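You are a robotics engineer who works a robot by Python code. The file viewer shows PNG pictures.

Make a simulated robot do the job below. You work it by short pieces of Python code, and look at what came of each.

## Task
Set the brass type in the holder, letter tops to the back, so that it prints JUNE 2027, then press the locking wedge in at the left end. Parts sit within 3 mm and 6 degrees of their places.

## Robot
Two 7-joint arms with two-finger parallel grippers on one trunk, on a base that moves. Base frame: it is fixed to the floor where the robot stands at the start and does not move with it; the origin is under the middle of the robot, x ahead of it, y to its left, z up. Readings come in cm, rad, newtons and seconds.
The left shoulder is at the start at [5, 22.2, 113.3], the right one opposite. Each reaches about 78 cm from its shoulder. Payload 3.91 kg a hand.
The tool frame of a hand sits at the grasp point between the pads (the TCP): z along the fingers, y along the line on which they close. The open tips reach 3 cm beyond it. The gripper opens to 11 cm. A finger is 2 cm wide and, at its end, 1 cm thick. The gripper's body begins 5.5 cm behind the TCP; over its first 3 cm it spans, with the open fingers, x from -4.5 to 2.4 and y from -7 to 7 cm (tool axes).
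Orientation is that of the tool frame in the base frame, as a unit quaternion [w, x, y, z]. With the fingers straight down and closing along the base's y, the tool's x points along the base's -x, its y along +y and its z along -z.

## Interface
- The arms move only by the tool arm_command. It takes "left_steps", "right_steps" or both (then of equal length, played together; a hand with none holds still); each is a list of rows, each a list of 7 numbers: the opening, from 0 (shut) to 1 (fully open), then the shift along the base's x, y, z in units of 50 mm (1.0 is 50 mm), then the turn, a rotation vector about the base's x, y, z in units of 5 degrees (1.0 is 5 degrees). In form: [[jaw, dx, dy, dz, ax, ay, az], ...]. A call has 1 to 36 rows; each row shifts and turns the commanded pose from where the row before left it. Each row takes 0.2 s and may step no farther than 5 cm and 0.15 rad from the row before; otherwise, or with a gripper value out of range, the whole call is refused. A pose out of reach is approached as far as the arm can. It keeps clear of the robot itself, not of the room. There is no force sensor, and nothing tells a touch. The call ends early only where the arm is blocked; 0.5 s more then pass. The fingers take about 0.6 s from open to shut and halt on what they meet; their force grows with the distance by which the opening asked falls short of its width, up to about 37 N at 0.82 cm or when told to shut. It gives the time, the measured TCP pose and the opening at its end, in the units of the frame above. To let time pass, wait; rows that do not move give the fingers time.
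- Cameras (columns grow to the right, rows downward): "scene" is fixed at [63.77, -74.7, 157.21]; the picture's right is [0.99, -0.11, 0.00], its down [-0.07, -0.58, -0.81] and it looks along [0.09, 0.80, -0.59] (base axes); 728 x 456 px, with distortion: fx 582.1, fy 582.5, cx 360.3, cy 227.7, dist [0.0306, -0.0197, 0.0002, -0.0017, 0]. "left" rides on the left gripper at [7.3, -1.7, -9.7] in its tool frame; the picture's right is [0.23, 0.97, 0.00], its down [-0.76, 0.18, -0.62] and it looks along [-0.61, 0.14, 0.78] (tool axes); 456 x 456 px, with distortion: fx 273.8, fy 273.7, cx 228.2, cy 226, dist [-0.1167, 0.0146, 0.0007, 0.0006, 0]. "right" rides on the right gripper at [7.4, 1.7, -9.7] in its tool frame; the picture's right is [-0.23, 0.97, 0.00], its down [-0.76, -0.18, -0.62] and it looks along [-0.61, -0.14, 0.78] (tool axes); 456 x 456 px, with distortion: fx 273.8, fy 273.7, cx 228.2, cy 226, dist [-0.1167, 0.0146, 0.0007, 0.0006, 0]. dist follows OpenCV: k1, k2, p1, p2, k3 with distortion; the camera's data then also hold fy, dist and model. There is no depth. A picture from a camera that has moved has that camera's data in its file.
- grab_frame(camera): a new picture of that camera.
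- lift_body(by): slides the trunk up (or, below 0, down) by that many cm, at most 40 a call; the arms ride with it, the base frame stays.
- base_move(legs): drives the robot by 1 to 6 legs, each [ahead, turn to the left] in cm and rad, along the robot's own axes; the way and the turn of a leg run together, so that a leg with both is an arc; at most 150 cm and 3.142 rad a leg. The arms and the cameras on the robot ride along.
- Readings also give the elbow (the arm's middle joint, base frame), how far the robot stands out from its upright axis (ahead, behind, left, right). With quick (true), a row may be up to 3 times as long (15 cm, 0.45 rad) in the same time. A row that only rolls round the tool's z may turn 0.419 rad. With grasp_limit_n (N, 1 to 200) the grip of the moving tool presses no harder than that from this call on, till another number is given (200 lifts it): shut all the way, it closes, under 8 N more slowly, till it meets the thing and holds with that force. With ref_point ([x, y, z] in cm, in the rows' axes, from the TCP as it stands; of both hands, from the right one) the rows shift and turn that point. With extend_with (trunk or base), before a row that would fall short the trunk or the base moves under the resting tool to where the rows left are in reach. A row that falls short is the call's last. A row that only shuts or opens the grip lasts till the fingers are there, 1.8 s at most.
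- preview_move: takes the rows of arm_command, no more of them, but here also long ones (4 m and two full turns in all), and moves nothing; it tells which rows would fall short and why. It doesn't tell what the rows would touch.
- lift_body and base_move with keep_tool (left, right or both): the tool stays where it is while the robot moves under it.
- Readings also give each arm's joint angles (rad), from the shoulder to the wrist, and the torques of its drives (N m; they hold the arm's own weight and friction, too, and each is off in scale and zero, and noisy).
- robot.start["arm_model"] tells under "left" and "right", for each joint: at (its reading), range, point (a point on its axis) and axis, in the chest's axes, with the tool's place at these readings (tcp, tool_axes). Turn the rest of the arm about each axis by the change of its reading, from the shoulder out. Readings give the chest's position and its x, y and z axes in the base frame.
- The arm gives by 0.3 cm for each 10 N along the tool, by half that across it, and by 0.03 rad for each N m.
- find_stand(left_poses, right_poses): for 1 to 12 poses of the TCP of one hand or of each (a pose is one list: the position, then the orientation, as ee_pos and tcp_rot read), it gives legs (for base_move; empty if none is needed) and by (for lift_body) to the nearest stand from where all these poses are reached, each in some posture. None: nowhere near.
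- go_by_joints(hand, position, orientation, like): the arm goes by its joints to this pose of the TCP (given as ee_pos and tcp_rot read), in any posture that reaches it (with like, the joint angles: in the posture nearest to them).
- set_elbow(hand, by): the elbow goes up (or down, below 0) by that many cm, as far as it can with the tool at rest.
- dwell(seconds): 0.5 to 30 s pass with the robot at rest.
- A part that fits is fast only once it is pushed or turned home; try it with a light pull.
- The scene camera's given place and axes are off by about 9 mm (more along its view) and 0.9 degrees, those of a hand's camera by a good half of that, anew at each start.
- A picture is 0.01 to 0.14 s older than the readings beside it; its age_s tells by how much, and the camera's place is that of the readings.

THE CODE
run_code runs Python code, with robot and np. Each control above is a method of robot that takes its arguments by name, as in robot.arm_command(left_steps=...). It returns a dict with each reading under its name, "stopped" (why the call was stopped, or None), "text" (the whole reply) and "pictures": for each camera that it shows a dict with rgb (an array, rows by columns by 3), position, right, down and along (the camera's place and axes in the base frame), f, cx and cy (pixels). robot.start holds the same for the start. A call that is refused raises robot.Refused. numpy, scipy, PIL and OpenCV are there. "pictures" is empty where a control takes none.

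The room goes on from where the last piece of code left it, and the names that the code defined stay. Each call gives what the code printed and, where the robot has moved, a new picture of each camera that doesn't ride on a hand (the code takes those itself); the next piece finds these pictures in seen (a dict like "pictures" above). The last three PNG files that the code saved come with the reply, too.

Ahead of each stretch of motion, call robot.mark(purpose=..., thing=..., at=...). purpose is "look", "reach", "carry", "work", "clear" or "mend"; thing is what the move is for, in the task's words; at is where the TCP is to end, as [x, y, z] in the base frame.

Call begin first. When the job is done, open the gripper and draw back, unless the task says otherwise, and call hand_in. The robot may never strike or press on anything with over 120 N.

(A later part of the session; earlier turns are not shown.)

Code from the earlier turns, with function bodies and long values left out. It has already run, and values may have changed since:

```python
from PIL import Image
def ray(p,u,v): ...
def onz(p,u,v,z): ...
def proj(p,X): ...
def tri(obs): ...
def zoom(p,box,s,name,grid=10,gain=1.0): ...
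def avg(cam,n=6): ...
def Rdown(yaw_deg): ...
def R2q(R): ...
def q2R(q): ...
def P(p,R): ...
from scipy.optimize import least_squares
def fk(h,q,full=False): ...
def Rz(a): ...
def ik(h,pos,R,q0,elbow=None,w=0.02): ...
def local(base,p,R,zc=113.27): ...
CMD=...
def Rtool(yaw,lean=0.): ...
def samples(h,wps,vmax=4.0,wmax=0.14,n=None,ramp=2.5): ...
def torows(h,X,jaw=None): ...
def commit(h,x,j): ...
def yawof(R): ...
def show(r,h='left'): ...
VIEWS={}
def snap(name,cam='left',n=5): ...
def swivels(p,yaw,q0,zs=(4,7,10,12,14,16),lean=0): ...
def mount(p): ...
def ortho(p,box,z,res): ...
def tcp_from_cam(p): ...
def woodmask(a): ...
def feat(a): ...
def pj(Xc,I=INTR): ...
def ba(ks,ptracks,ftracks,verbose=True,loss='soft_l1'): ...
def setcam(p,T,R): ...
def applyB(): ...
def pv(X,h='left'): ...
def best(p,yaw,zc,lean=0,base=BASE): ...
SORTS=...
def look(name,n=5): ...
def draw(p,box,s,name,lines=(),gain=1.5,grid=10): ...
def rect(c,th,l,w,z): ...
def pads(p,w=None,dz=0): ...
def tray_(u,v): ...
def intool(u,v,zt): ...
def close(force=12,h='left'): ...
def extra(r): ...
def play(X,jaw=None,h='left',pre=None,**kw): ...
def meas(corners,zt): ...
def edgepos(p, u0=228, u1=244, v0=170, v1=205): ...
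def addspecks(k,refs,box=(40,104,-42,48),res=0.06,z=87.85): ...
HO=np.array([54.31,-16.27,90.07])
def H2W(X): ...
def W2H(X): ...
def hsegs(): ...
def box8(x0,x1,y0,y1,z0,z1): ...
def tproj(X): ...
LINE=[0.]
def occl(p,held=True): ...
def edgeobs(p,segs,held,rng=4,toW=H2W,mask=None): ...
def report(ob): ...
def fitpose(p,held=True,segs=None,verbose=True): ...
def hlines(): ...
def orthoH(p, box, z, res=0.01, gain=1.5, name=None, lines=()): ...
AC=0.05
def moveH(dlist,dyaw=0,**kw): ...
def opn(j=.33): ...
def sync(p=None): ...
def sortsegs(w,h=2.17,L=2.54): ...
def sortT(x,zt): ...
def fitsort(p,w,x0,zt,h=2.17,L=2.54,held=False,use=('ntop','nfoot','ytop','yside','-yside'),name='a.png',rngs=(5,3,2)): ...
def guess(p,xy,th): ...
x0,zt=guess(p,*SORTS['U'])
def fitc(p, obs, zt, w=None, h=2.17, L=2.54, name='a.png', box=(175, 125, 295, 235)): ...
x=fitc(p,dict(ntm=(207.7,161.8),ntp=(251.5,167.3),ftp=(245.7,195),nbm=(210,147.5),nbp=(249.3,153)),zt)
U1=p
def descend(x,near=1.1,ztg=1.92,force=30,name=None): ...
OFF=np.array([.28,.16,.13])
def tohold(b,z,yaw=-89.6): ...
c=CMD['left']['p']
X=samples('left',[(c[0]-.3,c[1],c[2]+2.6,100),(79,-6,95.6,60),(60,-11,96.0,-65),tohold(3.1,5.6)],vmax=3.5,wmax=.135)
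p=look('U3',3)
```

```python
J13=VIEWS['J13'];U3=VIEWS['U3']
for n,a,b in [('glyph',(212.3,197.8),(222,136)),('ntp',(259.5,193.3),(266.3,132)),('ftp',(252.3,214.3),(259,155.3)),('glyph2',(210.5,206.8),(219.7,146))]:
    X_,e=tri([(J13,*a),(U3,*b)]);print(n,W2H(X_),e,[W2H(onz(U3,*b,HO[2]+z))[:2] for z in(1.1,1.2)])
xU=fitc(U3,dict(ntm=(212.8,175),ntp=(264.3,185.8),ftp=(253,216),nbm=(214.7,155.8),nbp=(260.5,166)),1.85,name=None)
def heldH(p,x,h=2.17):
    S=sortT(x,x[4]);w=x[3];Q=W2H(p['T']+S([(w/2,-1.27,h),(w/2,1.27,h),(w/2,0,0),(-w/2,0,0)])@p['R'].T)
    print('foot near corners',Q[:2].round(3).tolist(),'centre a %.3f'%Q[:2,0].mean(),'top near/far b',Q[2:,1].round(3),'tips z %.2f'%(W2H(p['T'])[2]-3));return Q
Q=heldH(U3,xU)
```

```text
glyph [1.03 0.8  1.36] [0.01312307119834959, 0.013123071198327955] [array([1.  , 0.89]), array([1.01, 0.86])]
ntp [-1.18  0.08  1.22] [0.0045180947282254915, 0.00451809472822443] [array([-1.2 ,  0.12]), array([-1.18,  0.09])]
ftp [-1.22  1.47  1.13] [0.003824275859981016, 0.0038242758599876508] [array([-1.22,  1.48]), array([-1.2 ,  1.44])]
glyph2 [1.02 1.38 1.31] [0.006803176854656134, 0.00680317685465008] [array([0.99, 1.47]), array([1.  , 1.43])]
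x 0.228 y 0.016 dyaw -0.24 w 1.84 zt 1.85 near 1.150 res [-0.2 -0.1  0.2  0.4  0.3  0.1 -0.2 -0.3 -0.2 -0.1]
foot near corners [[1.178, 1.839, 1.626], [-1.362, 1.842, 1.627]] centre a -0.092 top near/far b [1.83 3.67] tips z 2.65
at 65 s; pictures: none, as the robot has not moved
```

```python
def insert(Q,p,bfar,over=.03,tip=.15,gap=.2,dyaw=0):
    da=AC-Q[:2,0].mean();bn=Q[:2,1].mean();zf=Q[:2,2].mean();dz=tip-(W2H(p['T'])[2]-3)
    wp=[(da,bfar+gap-bn,-max(.3,zf-.6)),(da,bfar+gap*.9-bn,dz+.4),(da,bfar-over-bn,dz)];print(np.round(wp,2).tolist())
    return moveH(wp,dyaw=dyaw)
insert(Q,U3,1.46)
p=look('U4',3);fitpose(p);Q=heldH(p,xU);print(edgepos(p,v0=165))
draw(p,(160,100,310,230),8,'a.png',hlines())
```

```text
[[0.14, -0.18, -1.03], [0.14, -0.2, -2.1], [0.14, -0.41, -2.5]]
  !! left joints allow a turn about the tool's z of: [3.665, -2.967]
t 66.8 stopped None left tcp [54.24, -13.53, 93.25] cmd [ 54.2  -13.74  93.04] yaw -89.59 rot err [ 0.08 -0.24  0.  ] w 2.46
   q [1.831, 0.312, -1.866, 1.967, -1.421, 1.286, 0.644] elbow [69.15, 9.61, 120.09] chest [24.96, 4.7, 113.25] tq [10.02, 1.36, 5.36, -1.04, -0.02, -0.12, -0.13]
cam-tcp [ 54.41 -13.49  93.17] yaw -89.57 tilt [ 0.07 -0.24 -0.  ]
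fit shift [ 0.07 -0.03 -0.01] [ 0.01 -0.01  0.02] sd [0.011, 0.011, 0.026] TCP in holder [0.106, 2.731, 3.129] yaw rel -0.05
{'aF': (0.0, 17), 'aB': (0.0, 18), 'bR': (0.0, 13), 'bRb': (0.006, 15)}
foot near corners [[1.373, 1.58, -0.887], [-1.167, 1.593, -0.898]] centre a 0.103 top near/far b [1.58 3.43] tips z 0.13
(np.float64(176.0), np.float64(165.75))
at 67 s; pictures: scene, a.png
```

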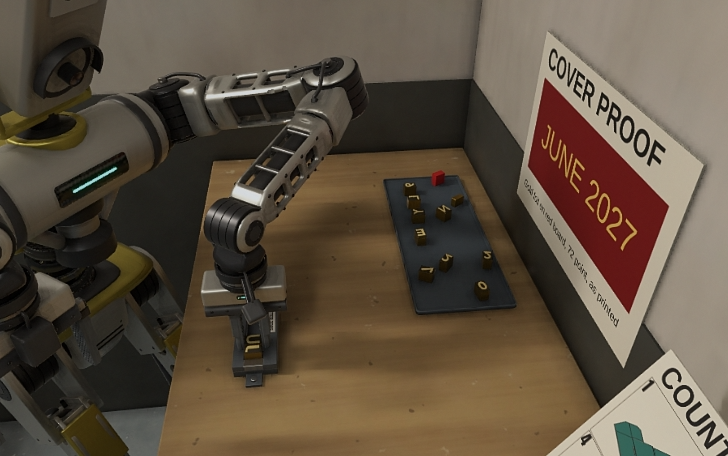

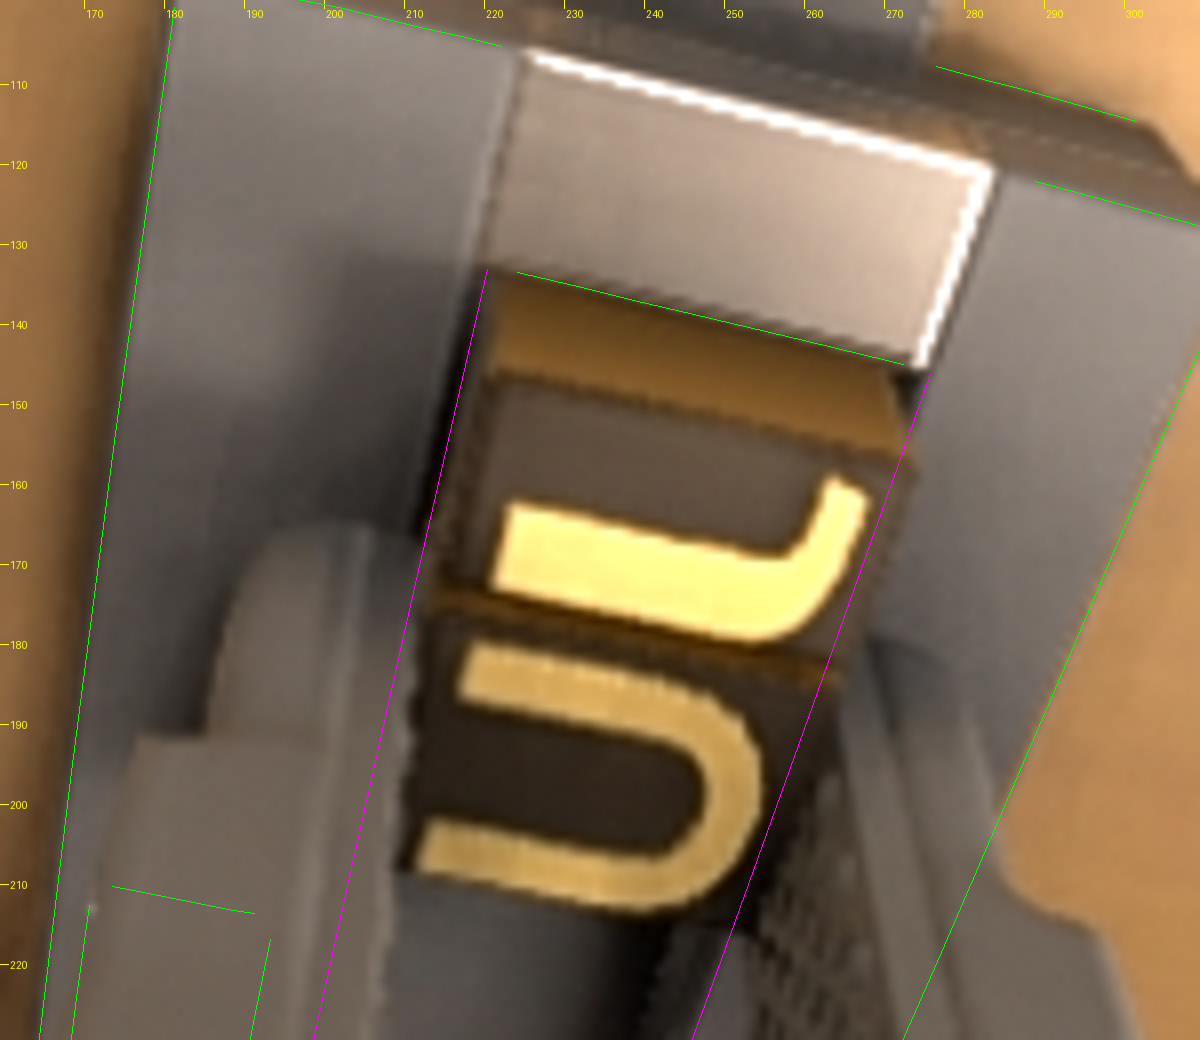

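```python
def strip(p,name=None,z=1.17,b1=None):
    return orthoH(p,(-1.8,1.8,-.8,b1 or W2H(p['T'])[1]+1.5),z,res=.005,name=name,gain=1.8)
U4=VIEWS['U4']
moveH([(-.04,-.2,0)],vmax=.3)
p=look('U5',3);fitpose(p);Q=heldH(p,xU)
a=strip(U4,b1=4);b=strip(p,b1=4);im=Image.new('RGB',(a.width,a.height*2));im.paste(a,(0,0));im.paste(b,(0,a.height));im.save('a.png')
```

```text
!! left joints allow a turn about the tool's z of: [3.665, -2.967]
t 67.5 stopped None left tcp [54.18, -13.57, 93.25] cmd [ 54.16 -13.94  93.04] yaw -89.67 rot err [ 0.41 -0.24 -0.08] w 2.46
   q [1.829, 0.305, -1.864, 1.958, -1.415, 1.293, 0.641] elbow [68.92, 9.59, 120.14] chest [24.96, 4.75, 113.25] tq [10.56, 0.61, 6.38, -1.98, -0.47, -0.91, -0.05]
cam-tcp [ 54.23 -13.59  93.22] yaw -89.60 tilt [ 0.4  -0.25 -0.  ]
fit shift [ 0.19 -0.02 -0.03] [ 0.01 -0.01  0.02] sd [0.011, 0.011, 0.026] TCP in holder [0.104, 2.671, 3.142] yaw rel -0.07
{'aF': (0.0, 17), 'aB': (0.0, 18), 'bR': (0.0, 13), 'bRb': (0.0, 15)}
foot near corners [[1.371, 1.543, -0.881], [-1.169, 1.557, -0.893]] centre a 0.101 top near/far b [1.53 3.38] tips z 0.14
at 67 s; pictures: scene, a.png
```

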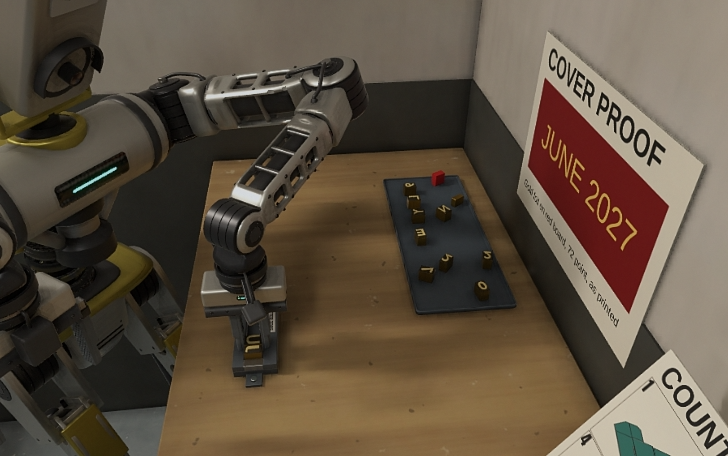

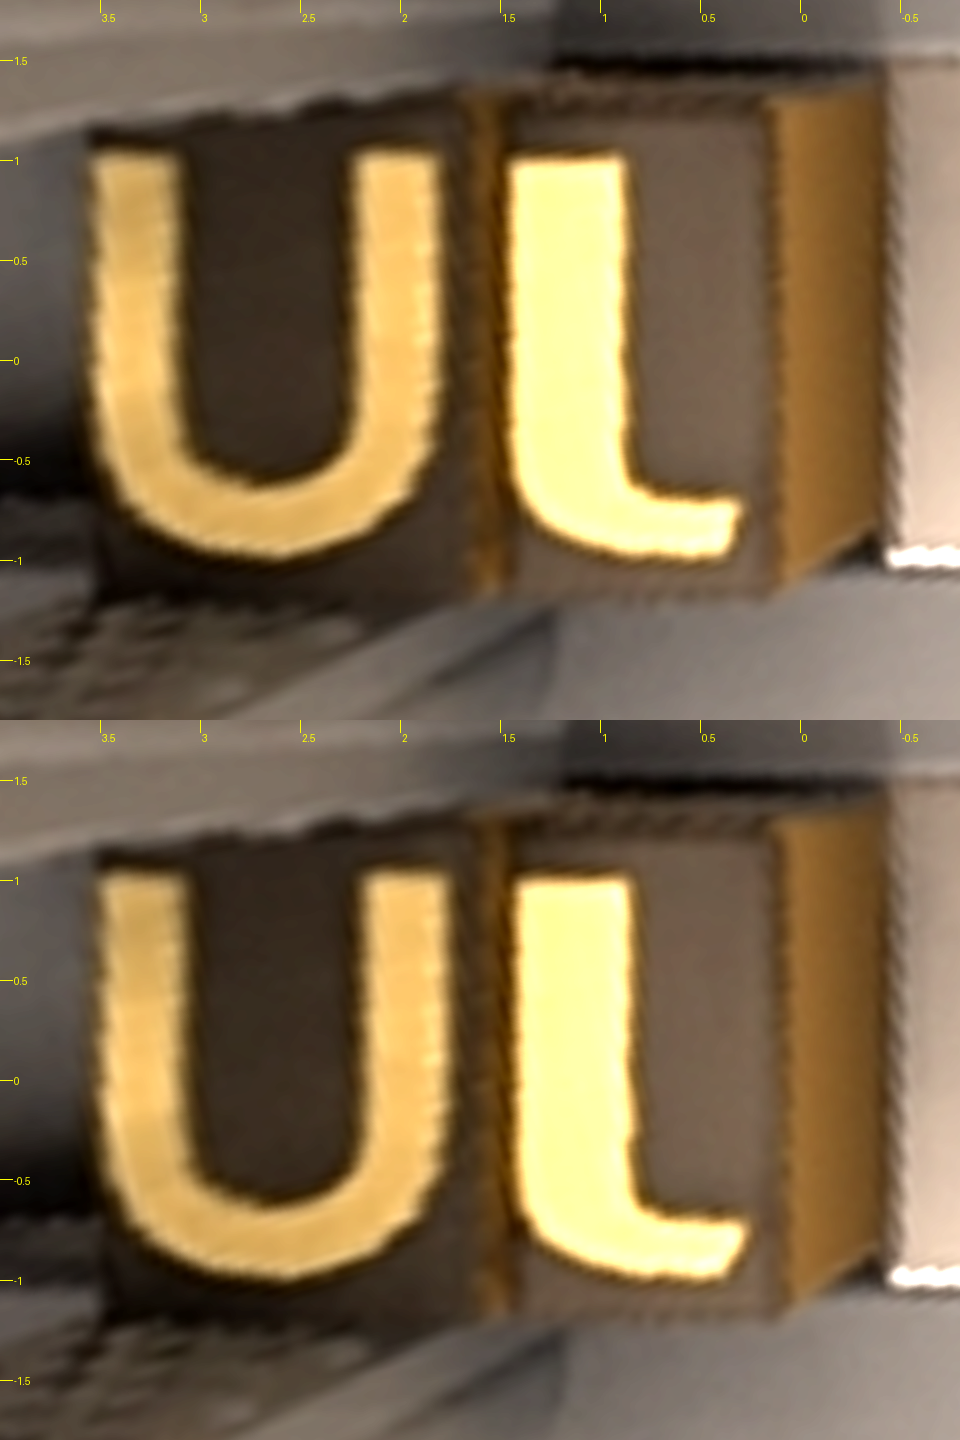

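```python
robot.mark(purpose='clear',thing='brass type U',at=[54.3,-13.6,93.2])
opn();LINE[0]=3.4
p=look('U6',4);fitpose(p);strip(p,'a.png',b1=4.5)
# sharpen the N's and E's places from the earlier views
Image.fromarray(np.clip(ortho(VIEWS['v2'],(82,97,9,26),90.33,0.015)*1.9,0,255).astype('u1')).save('b.png')
```

```text
t 68.0 stopped None left tcp [54.12, -13.77, 93.17] cmd [ 54.16 -13.94  93.04] yaw -89.68 rot err [-0.08 -0.08 -0.08] w 3.67
   q [1.827, 0.307, -1.862, 1.958, -1.421, 1.286, 0.641] elbow [69.22, 9.74, 119.82] chest [24.94, 4.69, 113.25] tq [9.93, 2.5, 4.57, -0.94, -0.39, 0.13, -0.1]
cam-tcp [ 54.26 -13.79  93.23] yaw -89.64 tilt [-0.15 -0.1   0.  ]
fit shift [ 0.15 -0.    0.01] [ 0.03 -0.01  0.07] sd [0.011, 0.011, 0.028] TCP in holder [0.054, 2.489, 3.136] yaw rel -0.08
{'aF': (0.0, 23), 'aB': (0.0, 17), 'bR': (0.0, 13), 'bRb': (0.006, 15)}
at 68 s; pictures: scene, a.png, b.png
```

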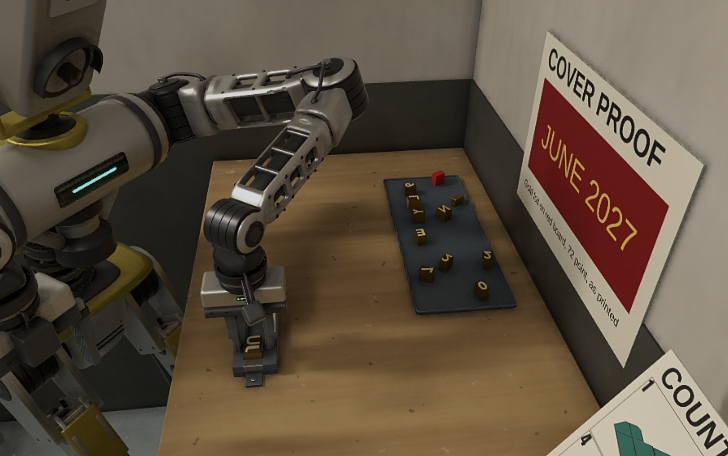

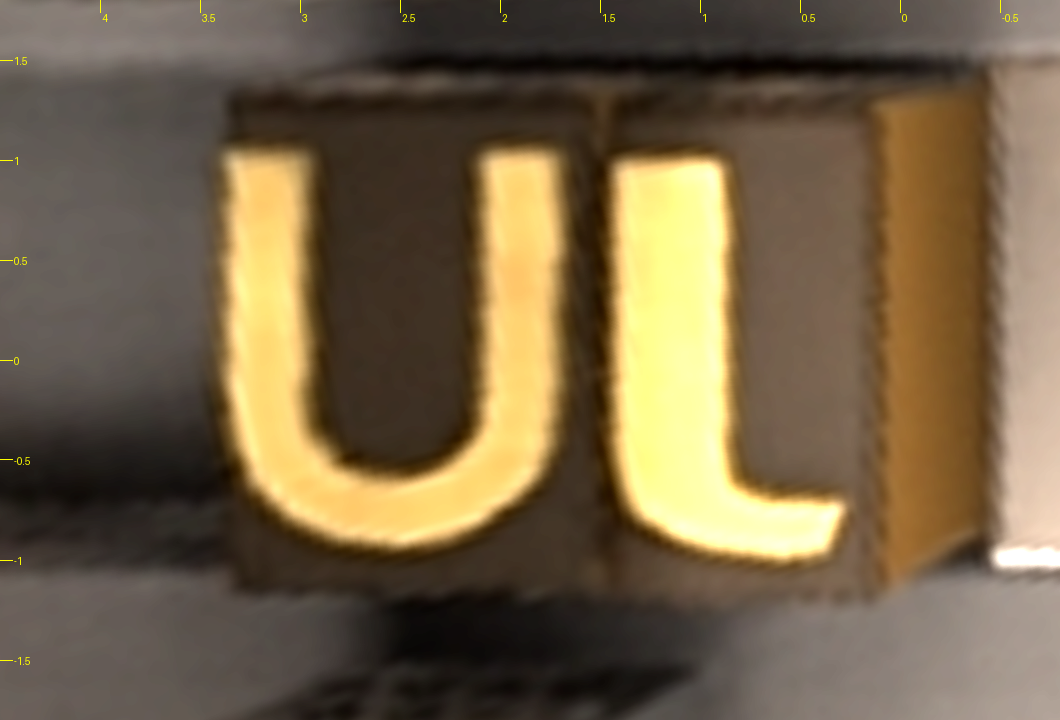

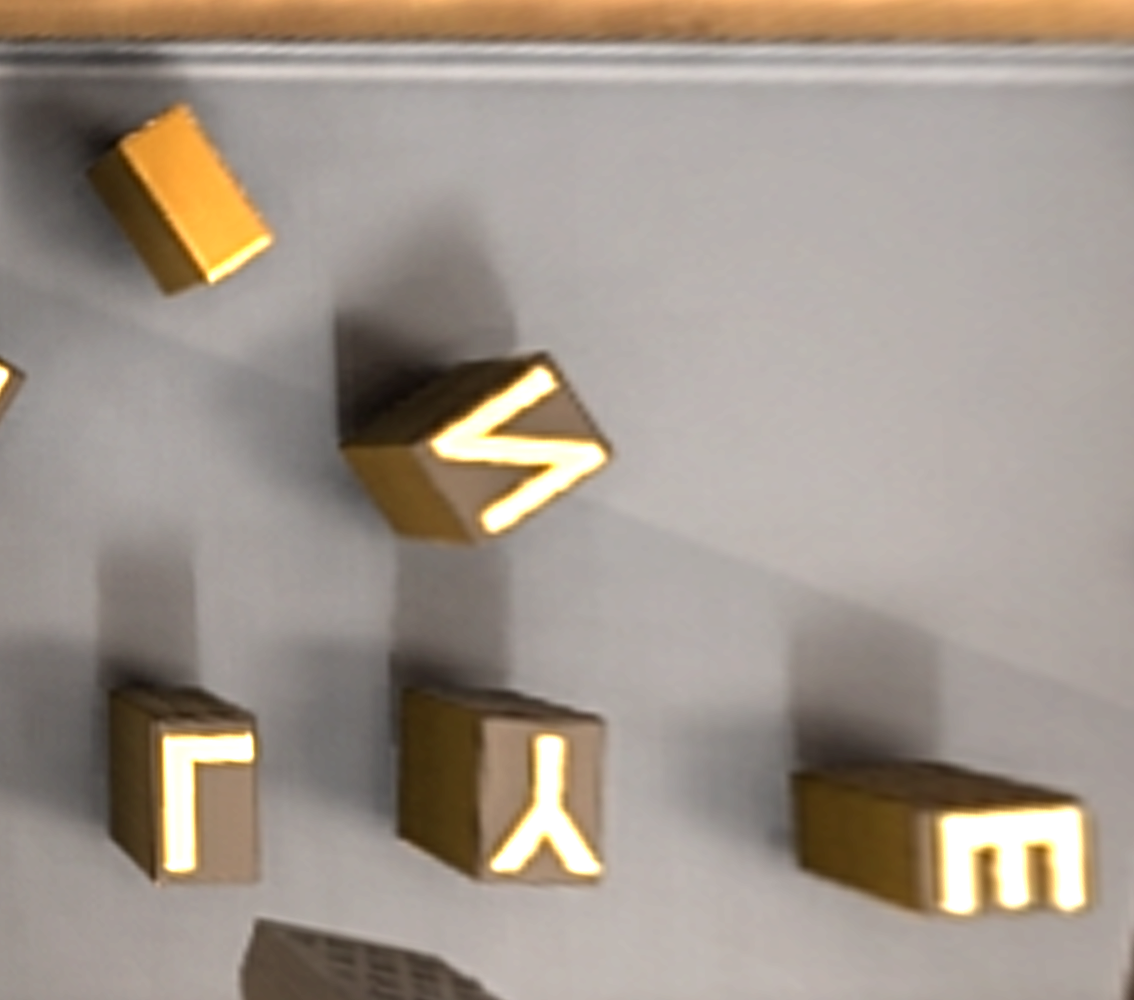

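```python
def goto_sort(name,thing,xy,yaw,w,mids,zh=94.8,jaw=.37,near=1.1):
    c=CMD['left'];p0=c['p'];y0=c['yaw'];g=np.array([*xy,zh])-Rtool(yaw)@[near-w/2,0,0]-np.array([.1,.15,0])
    robot.mark(purpose='reach',thing=thing,at=[float(g[0]),float(g[1]),92.2])
    wp=[(p0[0]+.1,p0[1]+.05,p0[2]+2.6,y0+np.sign(yaw-y0)*1.5)]+[(m[0],m[1],m[2],y0+(yaw-y0)*m[3]) for m in mids]+[(*g,yaw)]
    X=samples('left',wp);t=pv(X);print(len(X),t)
    if 'every row' not in t: raise RuntimeError(t)
    play(X,jaw=jaw);p=look(name,6);x0,zt=guess(p,xy,yaw+90);print('guess',np.round(x0,2),round(zt,2))
    draw(p,(175,125,295,235),8,'a.png',pads(p),gain=2.2);zoom(p,(0,0,456,300),2,'b.png',grid=20,gain=1.4)
    return p,zt
p,zt=goto_sort('N1','brass type N',(90.28,18.35),-146,1.85,[(62,-7,97.3,.2),(84,13,97,.85)])
```

```text
16 every row is in reach
  !! left joints allow a turn about the tool's z of: [1.047, -4.887]
t 71.7 stopped None left tcp [90.39, 18.46, 94.89] cmd [90.33 18.3  94.8 ] yaw -146.17 rot err [ 0.    0.   -0.17] w 4.07
   q [1.826, 1.218, -1.904, 1.323, -1.463, 1.499, -1.854] elbow [66.96, 35.77, 115.74] chest [24.96, 4.68, 113.28] tq [8.78, -2.11, 5.28, -0.31, -0.15, -0.11, -0.06]
cam-tcp [90.57 18.58 94.92] yaw -146.11 tilt [-0.05 -0.1  -0.  ]
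guess [ 0.26 -0.02  0.11] 4.58
at 72 s; pictures: scene, a.png, b.png
```

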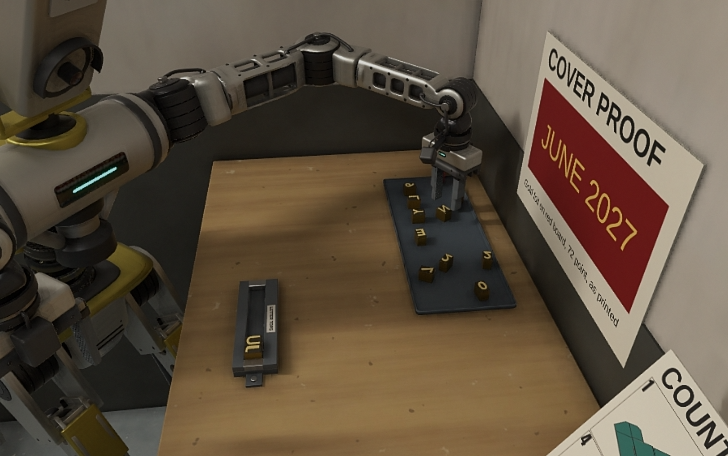

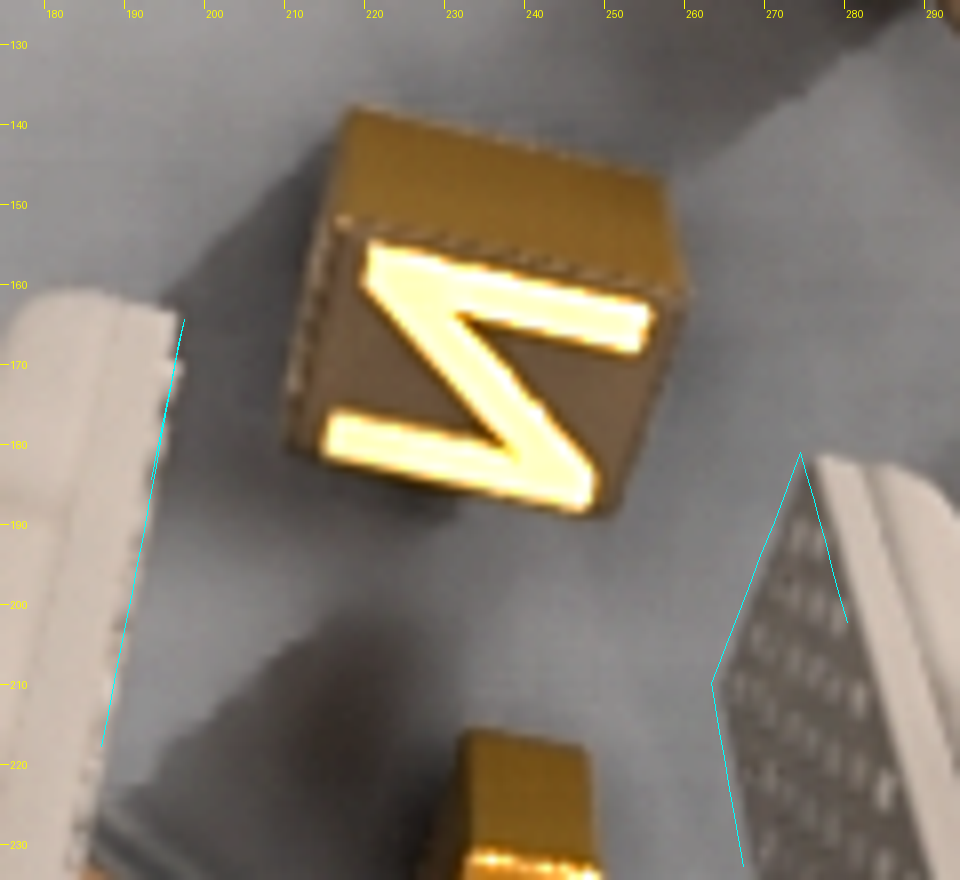

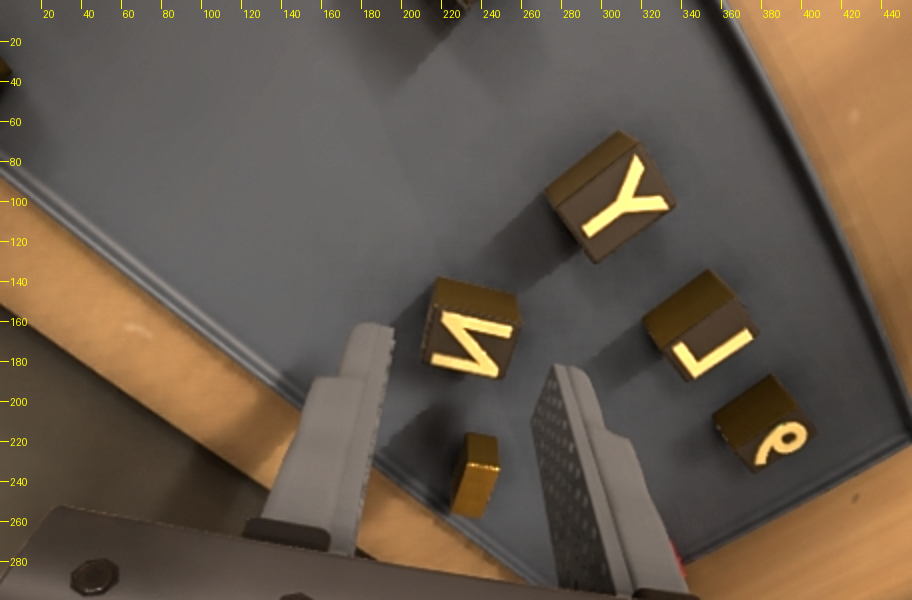

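```python
x=fitc(p,dict(ntm=(216.3,151.5),ntp=(260.5,161),ftp=(251,189.5),ftm=(210,180.7),nbm=(218.3,137.5),nbp=(257.5,146.5)),zt,name=None)
descend(x);close(30)
p=look('N2',3)
draw(p,(175,135,295,245),8,'a.png',pads(p),gain=2)
```

```text
x 0.227 y 0.100 dyaw 0.02 w 1.88 zt 4.58 near 1.167 res [ 0.1 -0.1  0.3  0.4  0.4 -0.  -0.3  0.1 -0.6 -0.3 -0.  -0.1]
d [-0.11  0.05 -2.66]
  !! left joints allow a turn about the tool's z of: [1.047, -4.887]
t 72.8 stopped None left tcp [90.39, 18.5, 92.17] cmd [90.21 18.34 92.14] yaw -146.06 rot err [ 0.07 -0.22 -0.09] w 4.07
   q [1.768, 1.223, -1.915, 1.335, -1.468, 1.431, -1.845] elbow [67.14, 35.24, 115.05] chest [24.96, 4.69, 113.28] tq [8.86, -0.71, 5.49, -0.1, -0.11, -0.12, -0.07]
t 73.9 stopped None left tcp [90.38, 18.45, 92.16] cmd [90.21 18.34 92.14] yaw -146.06 rot err [ 0.07 -0.22 -0.09] w 2.46
   q [1.768, 1.222, -1.915, 1.335, -1.47, 1.431, -1.841] elbow [67.14, 35.24, 115.05] chest [24.96, 4.69, 113.28] tq [9.09, -1.41, 5.57, -0.46, -0.03, -0.03, -0.12]
cam-tcp [90.43 18.58 92.22] yaw -146.07 tilt [ 0.05 -0.03  0.  ]
at 74 s; pictures: scene, a.png
```

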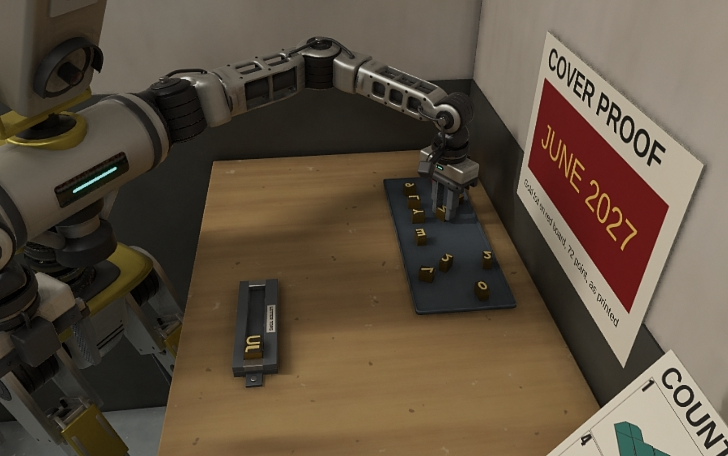

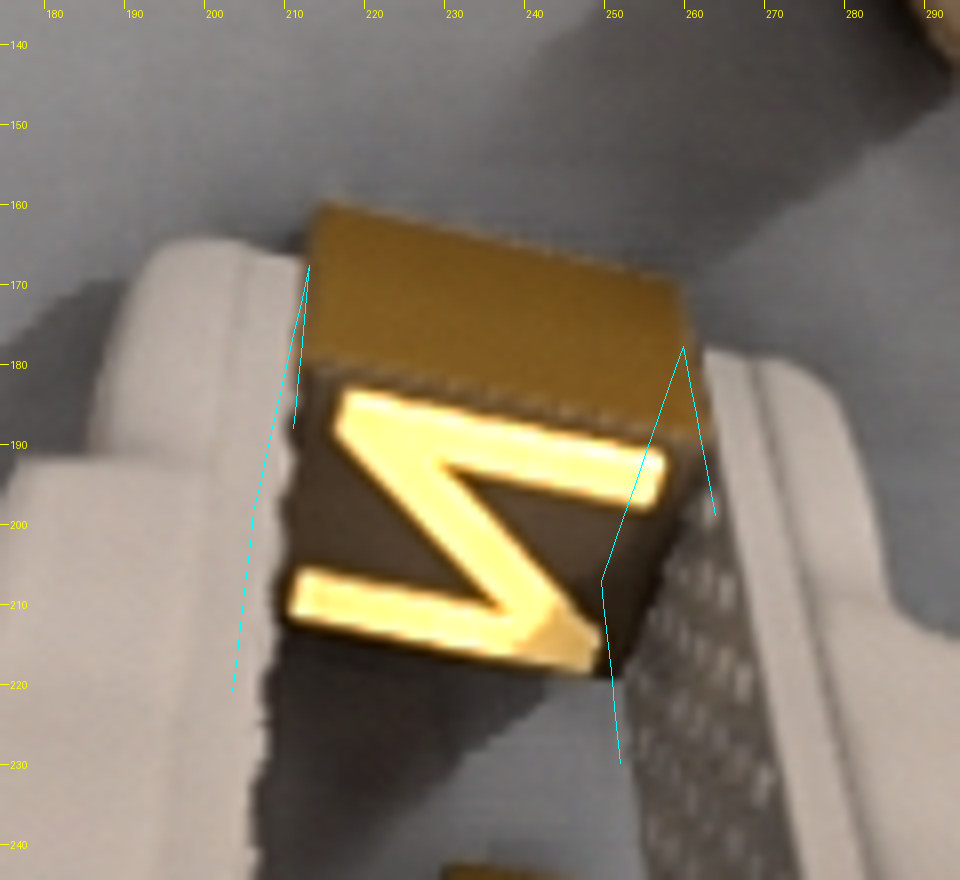

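```python
xN=fitc(p,dict(ntm=(212.3,179.3),ntp=(263.5,189.3),ftp=(252,219.5),nbm=(214.3,159.3),nbp=(259.5,169.5)),1.87,name=None)
OFF=np.array([.2,.13,.15])
def glyphc(p,box=(205,165,262,222)):
    a=p['rgb'][box[1]:box[3],box[0]:box[2]].astype(float);g=a[...,1];m=(g>.5*(np.percentile(g,93)+np.percentile(g,30)))&(a[...,0]>1.1*a[...,2]);return np.round(np.argwhere(m).mean(0)[::-1]+box[:2],2),m.sum()
def carry(name,thing,x,bfar,mids,lift=3.3,yaw=-89.6,zh=5.6,h=2.17):
    c=CMD['left'];p0=c['p'];y0=c['yaw'];near=x[0]+x[3]/2;g=tohold(bfar+.45+near,zh,yaw)
    robot.mark(purpose='carry',thing=thing,at=[float(g[0]),float(g[1])-.3,93.2])
    wp=[(p0[0]-.15,p0[1]-.05,p0[2]+lift,y0+np.sign(yaw-y0)*1.5)]+[(m[0],m[1],m[2],y0+(yaw-y0)*m[3]) for m in mids]+[g]
    X=samples('left',wp,vmax=3.5,wmax=.135);t=pv(X);print(len(X),t)
    if 'every row' not in t: raise RuntimeError(t)
    play(X);p=look(name,3);fitpose(p);Q=heldH(p,x,h)
    S=sortT(x,x[4]);w=x[3];top=[(w/2,-1.27,0),(w/2,1.27,0),(-w/2,1.27,0),(-w/2,-1.27,0),(w/2,-1.27,0),(w/2,-1.27,h),(w/2,1.27,h),(w/2,1.27,0)]
    draw(p,(160,100,310,235),8,'a.png',hlines()+[(p['T']+S(top)@p['R'].T,'cyan'),(H2W([(-1.3,bfar,1.17),(1.4,bfar,1.17)]),'red')])
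    return p,Q
p,Q=carry('N3','brass type N',xN,3.37,[(84,13.5,96.3,.2),(61,-6.5,96.2,.85)])
```

```text
x -0.007 y 0.040 dyaw -0.08 w 1.87 zt 1.87 near 0.930 res [-0.2 -0.4  0.   0.5  0.5  0.2 -0.2 -0.  -0.1 -0.2]
17 every row is in reach
  !! left joints allow a turn about the tool's z of: [3.665, -3.142]
t 77.7 stopped None left tcp [54.03, -11.57, 95.53] cmd [ 54.12 -11.65  95.52] yaw -89.84 rot err [-0.16 -0.16 -0.24] w 2.45
   q [1.864, 0.387, -1.813, 2.054, -1.391, 1.333, 0.658] elbow [69.31, 12.29, 121.14] chest [24.96, 4.68, 113.27] tq [10.87, 2.15, 5.83, -0.4, 0.0, 0.04, -0.14]
cam-tcp [ 54.2  -11.51  95.72] yaw -89.79 tilt [-0.23 -0.07  0.  ]
fit shift [ 0.13  0.06 -0.05] [-0.02 -0.02  0.04] sd [0.014, 0.014, 0.025] TCP in holder [-0.024, 4.794, 5.509] yaw rel -0.24
{'aF': (0.015, 42), 'aB': (0.007, 34), 'bR': (0.006, 13), 'l1': (0.007, 3), 'm0': (0.008, 2), 'bRb': (-0.047, 12)}
foot near corners [[1.207, 3.839, 1.475], [-1.333, 3.853, 1.471]] centre a -0.063 top near/far b [3.86 5.73] tips z 2.51
at 78 s; pictures: scene, a.png
```

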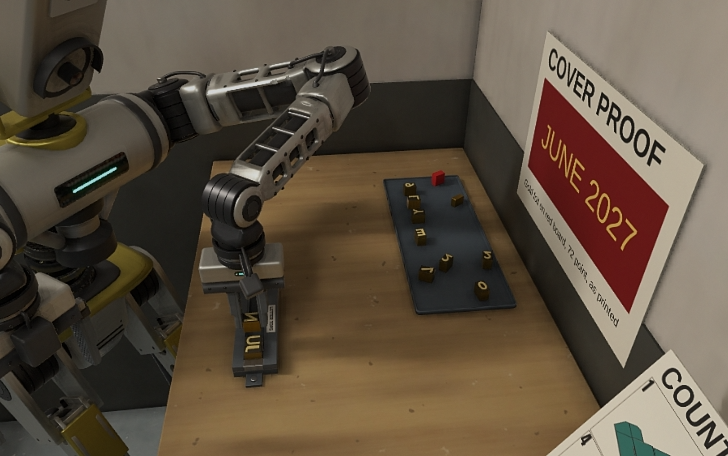

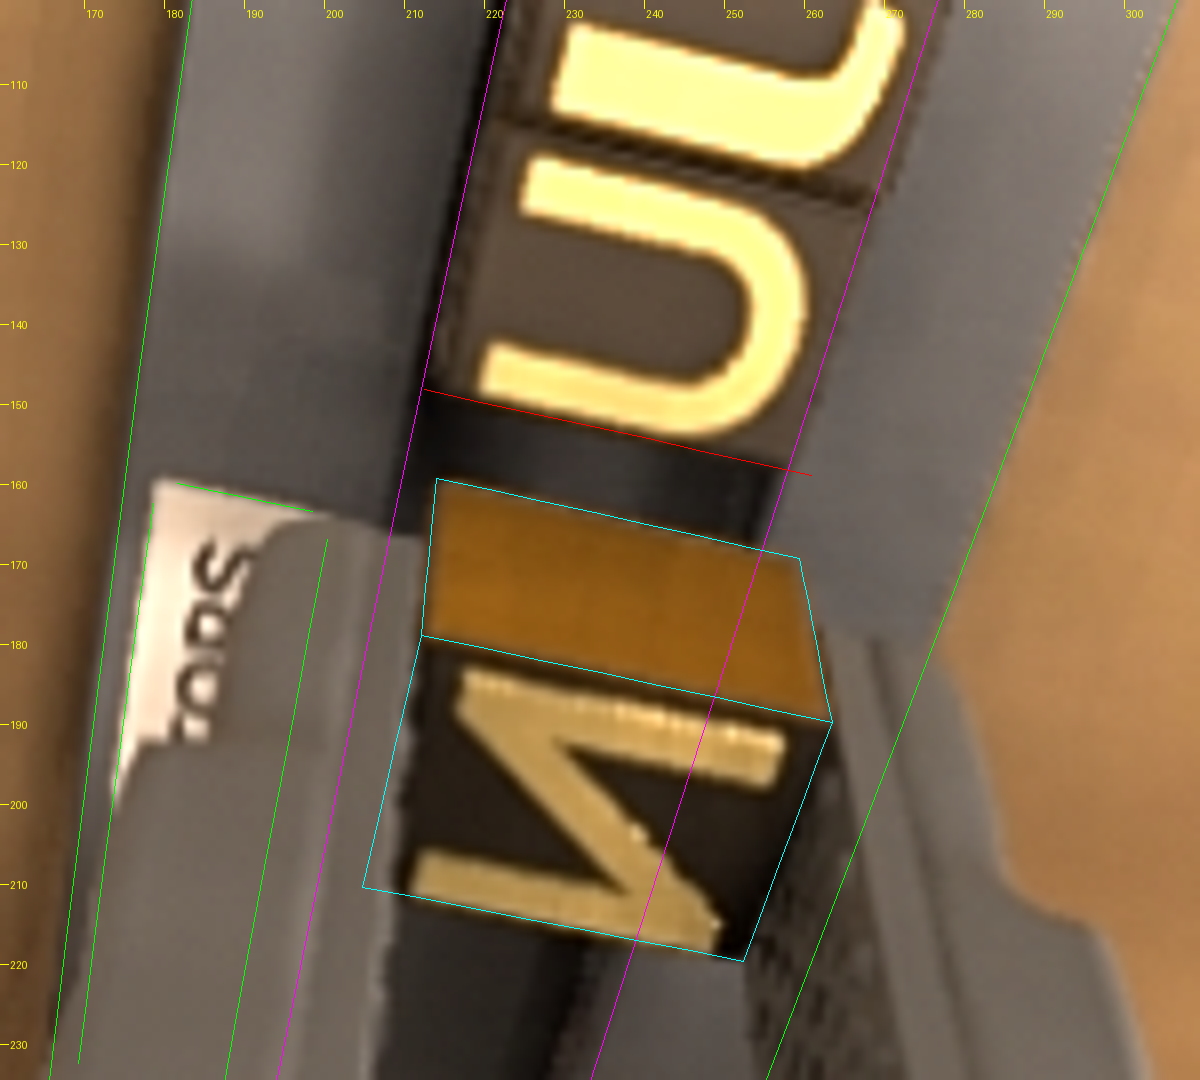

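```python
insert(Q,p,3.37,over=.1,gap=.28,dyaw=.2)
p=look('N4',3);fitpose(p);Q=heldH(p,xN);strip(p,'a.png')
```

```text
[[0.11, -0.2, -0.87], [0.11, -0.22, -1.96], [0.11, -0.58, -2.36]]
  !! left joints allow a turn about the tool's z of: [3.665, -2.967]
t 78.9 stopped None left tcp [54.2, -11.93, 93.23] cmd [ 54.24 -12.23  93.16] yaw -89.43 rot err [-0.08 -0.08 -0.03] w 2.45
   q [1.817, 0.368, -1.85, 2.035, -1.447, 1.302, 0.67] elbow [69.79, 11.47, 119.68] chest [24.97, 4.7, 113.27] tq [10.7, 1.75, 6.0, -1.5, -0.47, -0.14, -0.13]
cam-tcp [ 54.46 -11.87  93.16] yaw -89.38 tilt [-0.1  -0.01  0.  ]
fit shift [0.06 0.01 0.01] [-0.04 -0.    0.01] sd [0.011, 0.01, 0.026] TCP in holder [0.124, 4.386, 3.134] yaw rel 0.13
{'aF': (0.0, 25), 'aB': (0.0, 26), 'bR': (0.015, 13), 'bRb': (-0.054, 14)}
foot near corners [[1.355, 3.447, -0.903], [-1.185, 3.446, -0.904]] centre a 0.085 top near/far b [3.45 5.33] tips z 0.13
at 79 s; pictures: scene, a.png
```

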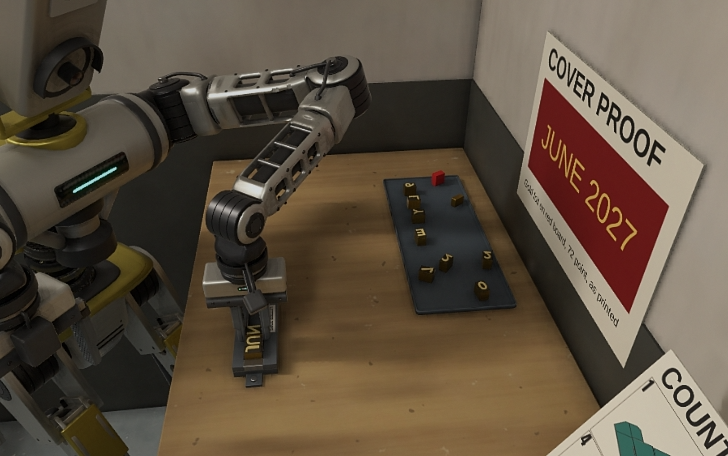

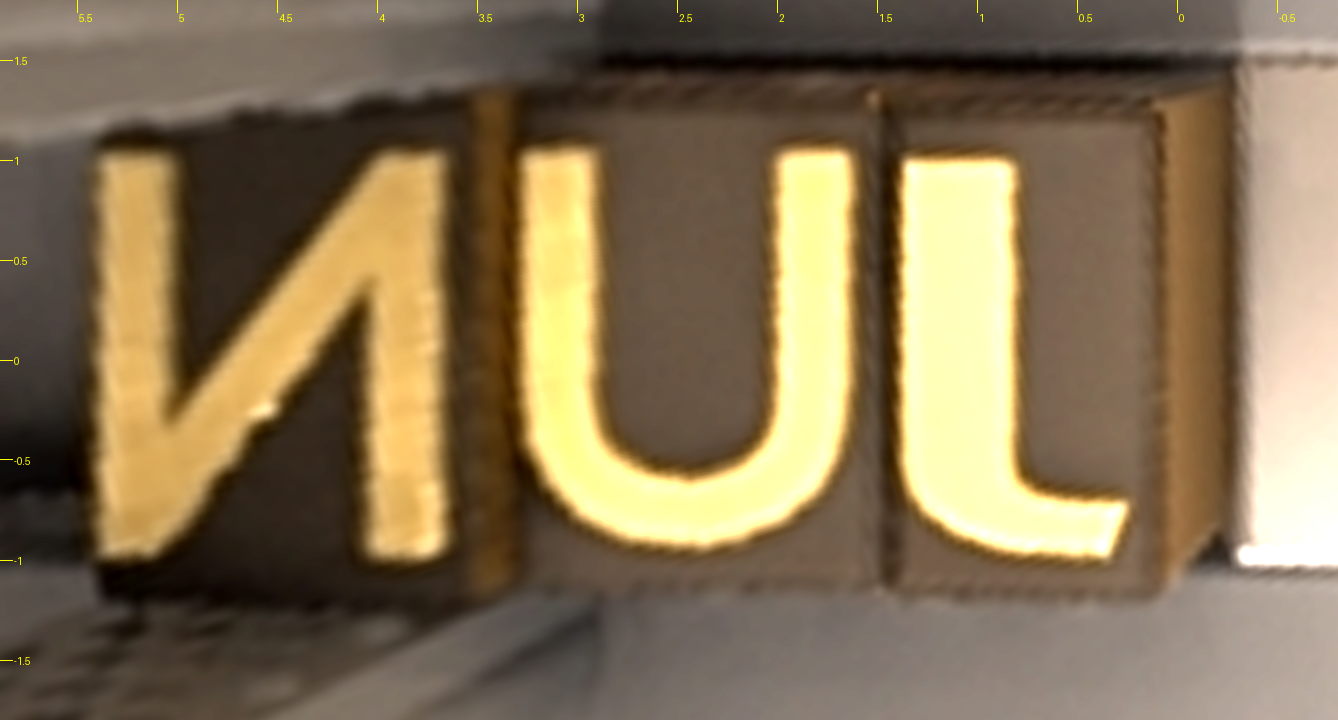

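```python
def release(name,thing,blen):
    robot.mark(purpose='clear',thing=thing,at=[float(v) for v in CMD['left']['p']])
    opn();LINE[0]=blen
    p=look(name,4);fitpose(p);b=W2H(p['T'])[1]
    orthoH(p,(-1.8,1.8,max(-.8,b-6),b+1.8),1.17,res=.0055,name='a.png',gain=1.8);return p
p=release('N5','brass type N',5.3)
```

```text
t 79.6 stopped None left tcp [54.09, -11.97, 93.29] cmd [ 54.24 -12.23  93.16] yaw -89.27 rot err [-0.16 -0.    0.13] w 3.66
   q [1.817, 0.365, -1.85, 2.028, -1.445, 1.302, 0.668] elbow [69.68, 11.01, 119.44] chest [24.96, 4.69, 113.28] tq [10.21, 0.76, 5.49, -0.41, -0.12, -0.07, -0.09]
cam-tcp [ 54.42 -11.96  93.21] yaw -89.33 tilt [-0.13 -0.07  0.  ]
fit shift [ 0.17 -0.06 -0.02] [ 0.01 -0.01  0.07] sd [0.011, 0.01, 0.027] TCP in holder [0.151, 4.243, 3.157] yaw rel 0.23
{'aF': (0.003, 30), 'aB': (0.0, 25), 'bR': (0.01, 13), 'bRb': (-0.04, 13)}
at 80 s; pictures: scene, a.png
```

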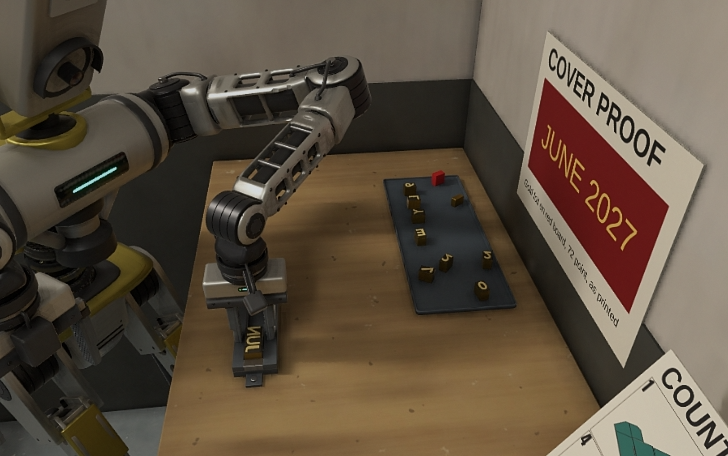

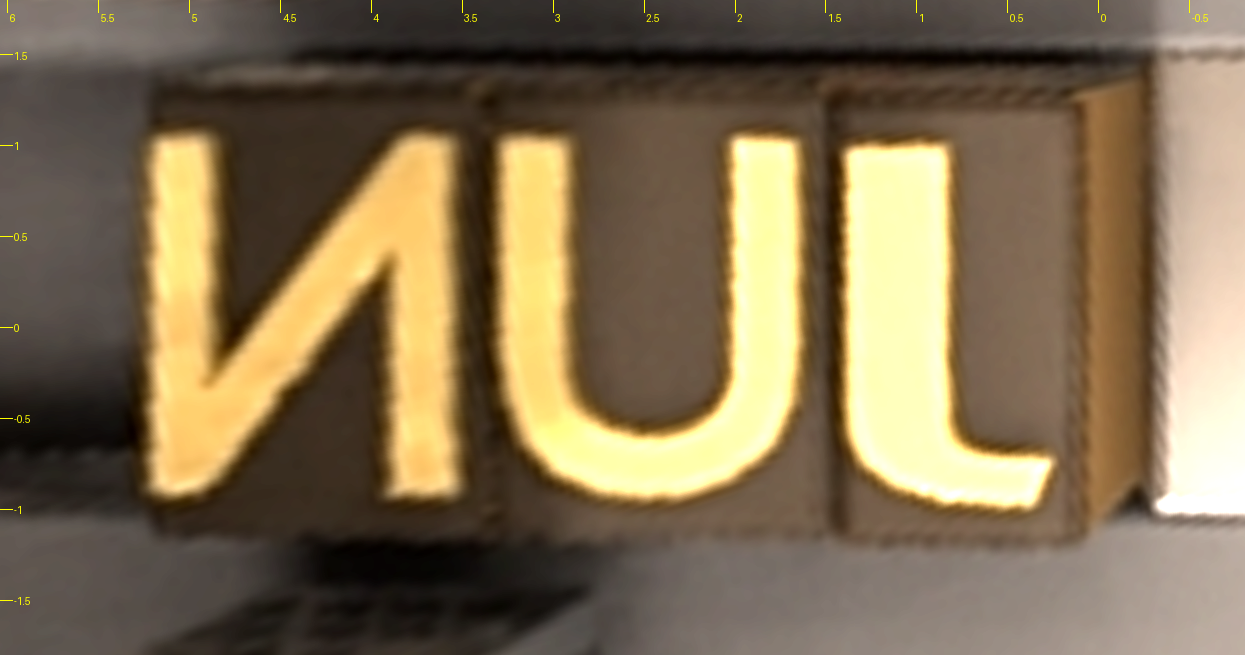

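```python
p,zt=goto_sort('E1','brass type E',(84.15,11.04),2.3,1.6,[(61,-6.5,97.2,.2),(79,7.5,96.8,.85)],near=1.15)
```

```text
15 every row is in reach
  !! left joints allow a turn about the tool's z of: [4.014, -1.92]
t 83.2 stopped None left tcp [83.8, 11.04, 94.94] cmd [83.7  10.88 94.8 ] yaw 2.41 rot err [0.23 0.   0.11] w 4.08
   q [1.915, 1.171, -1.997, 1.635, -1.449, 1.459, 1.082] elbow [67.58, 34.89, 117.01] chest [24.96, 4.69, 113.29] tq [9.37, -1.51, 5.97, 0.03, -0.12, -0.01, -0.11]
cam-tcp [83.92 10.95 94.9 ] yaw 2.48 tilt [ 0.26 -0.1   0.  ]
guess [ 0.28 -0.01 -0.18] 4.59
at 83 s; pictures: scene, a.png, b.png
```

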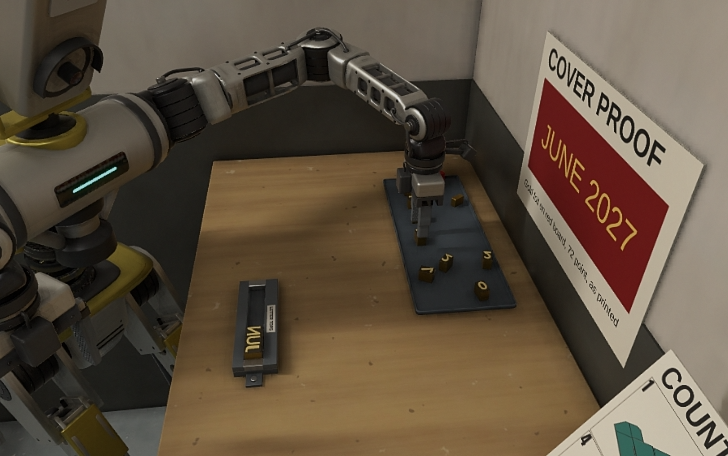

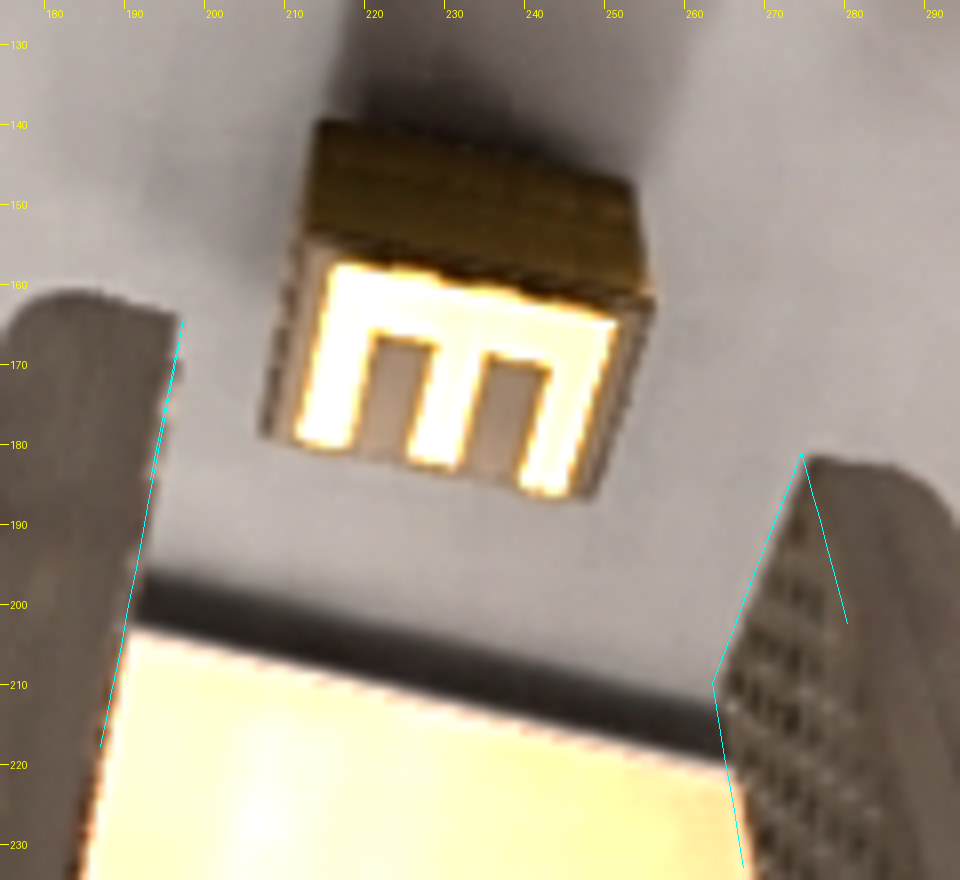

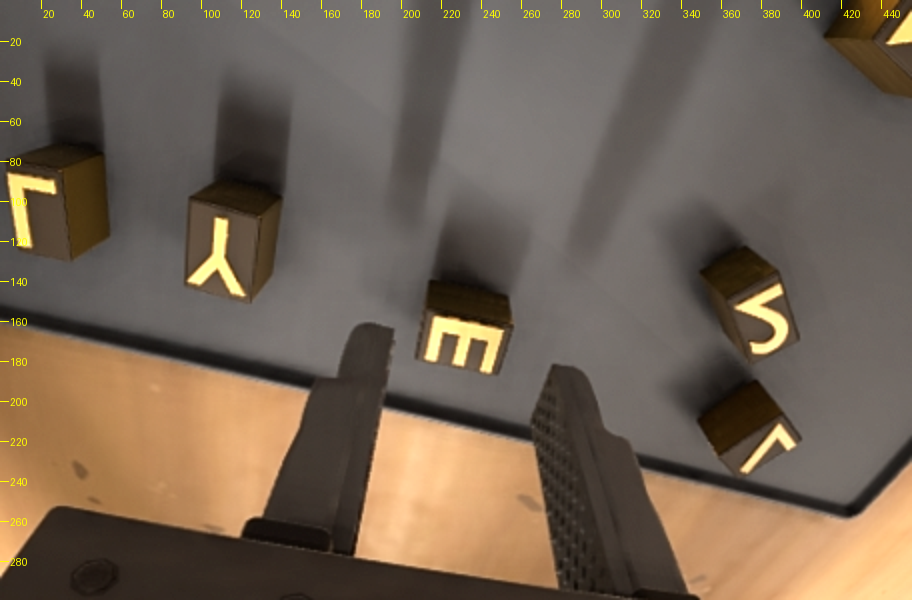

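```python
x=fitc(p,dict(ntm=(211.7,154),ntp=(256.5,162),ftp=(249,187),ftm=(206.7,179),nbm=(214,139),nbp=(253.8,147)),zt,name=None)
descend(x,near=1.17);close(30)
p=look('E2',3)
draw(p,(175,135,295,245),8,'a.png',pads(p),gain=2)
```

```text
x 0.202 y -0.098 dyaw 1.57 w 1.64 zt 4.59 near 1.022 res [ 0.1 -0.5 -0.   0.2  0.2 -0.1  0.3  0.2 -0.4  0.1 -0.2  0.2]
d [-0.15  0.08 -2.67]
  !! left joints allow a turn about the tool's z of: [4.014, -1.92]
t 84.4 stopped None left tcp [83.63, 11.12, 92.09] cmd [83.55 10.96 92.13] yaw 3.78 rot err [ 0.23  0.01 -0.09] w 4.08
   q [1.918, 1.166, -2.079, 1.646, -1.452, 1.377, 1.11] elbow [67.22, 34.55, 116.35] chest [24.81, 4.66, 112.91] tq [8.94, -2.53, 6.0, -0.21, -0.13, -0.11, -0.09]
t 85.6 stopped None left tcp [83.63, 11.11, 92.09] cmd [83.55 10.96 92.13] yaw 3.78 rot err [ 0.23  0.01 -0.09] w 2.45
   q [1.918, 1.166, -2.079, 1.646, -1.452, 1.377, 1.11] elbow [67.22, 34.55, 116.35] chest [24.8, 4.66, 112.91] tq [9.26, -1.8, 5.87, -0.43, -0.06, 0.0, -0.13]
cam-tcp [83.84 11.09 92.37] yaw 3.72 tilt [ 0.18 -0.12  0.  ]
at 86 s; pictures: scene, a.png
```

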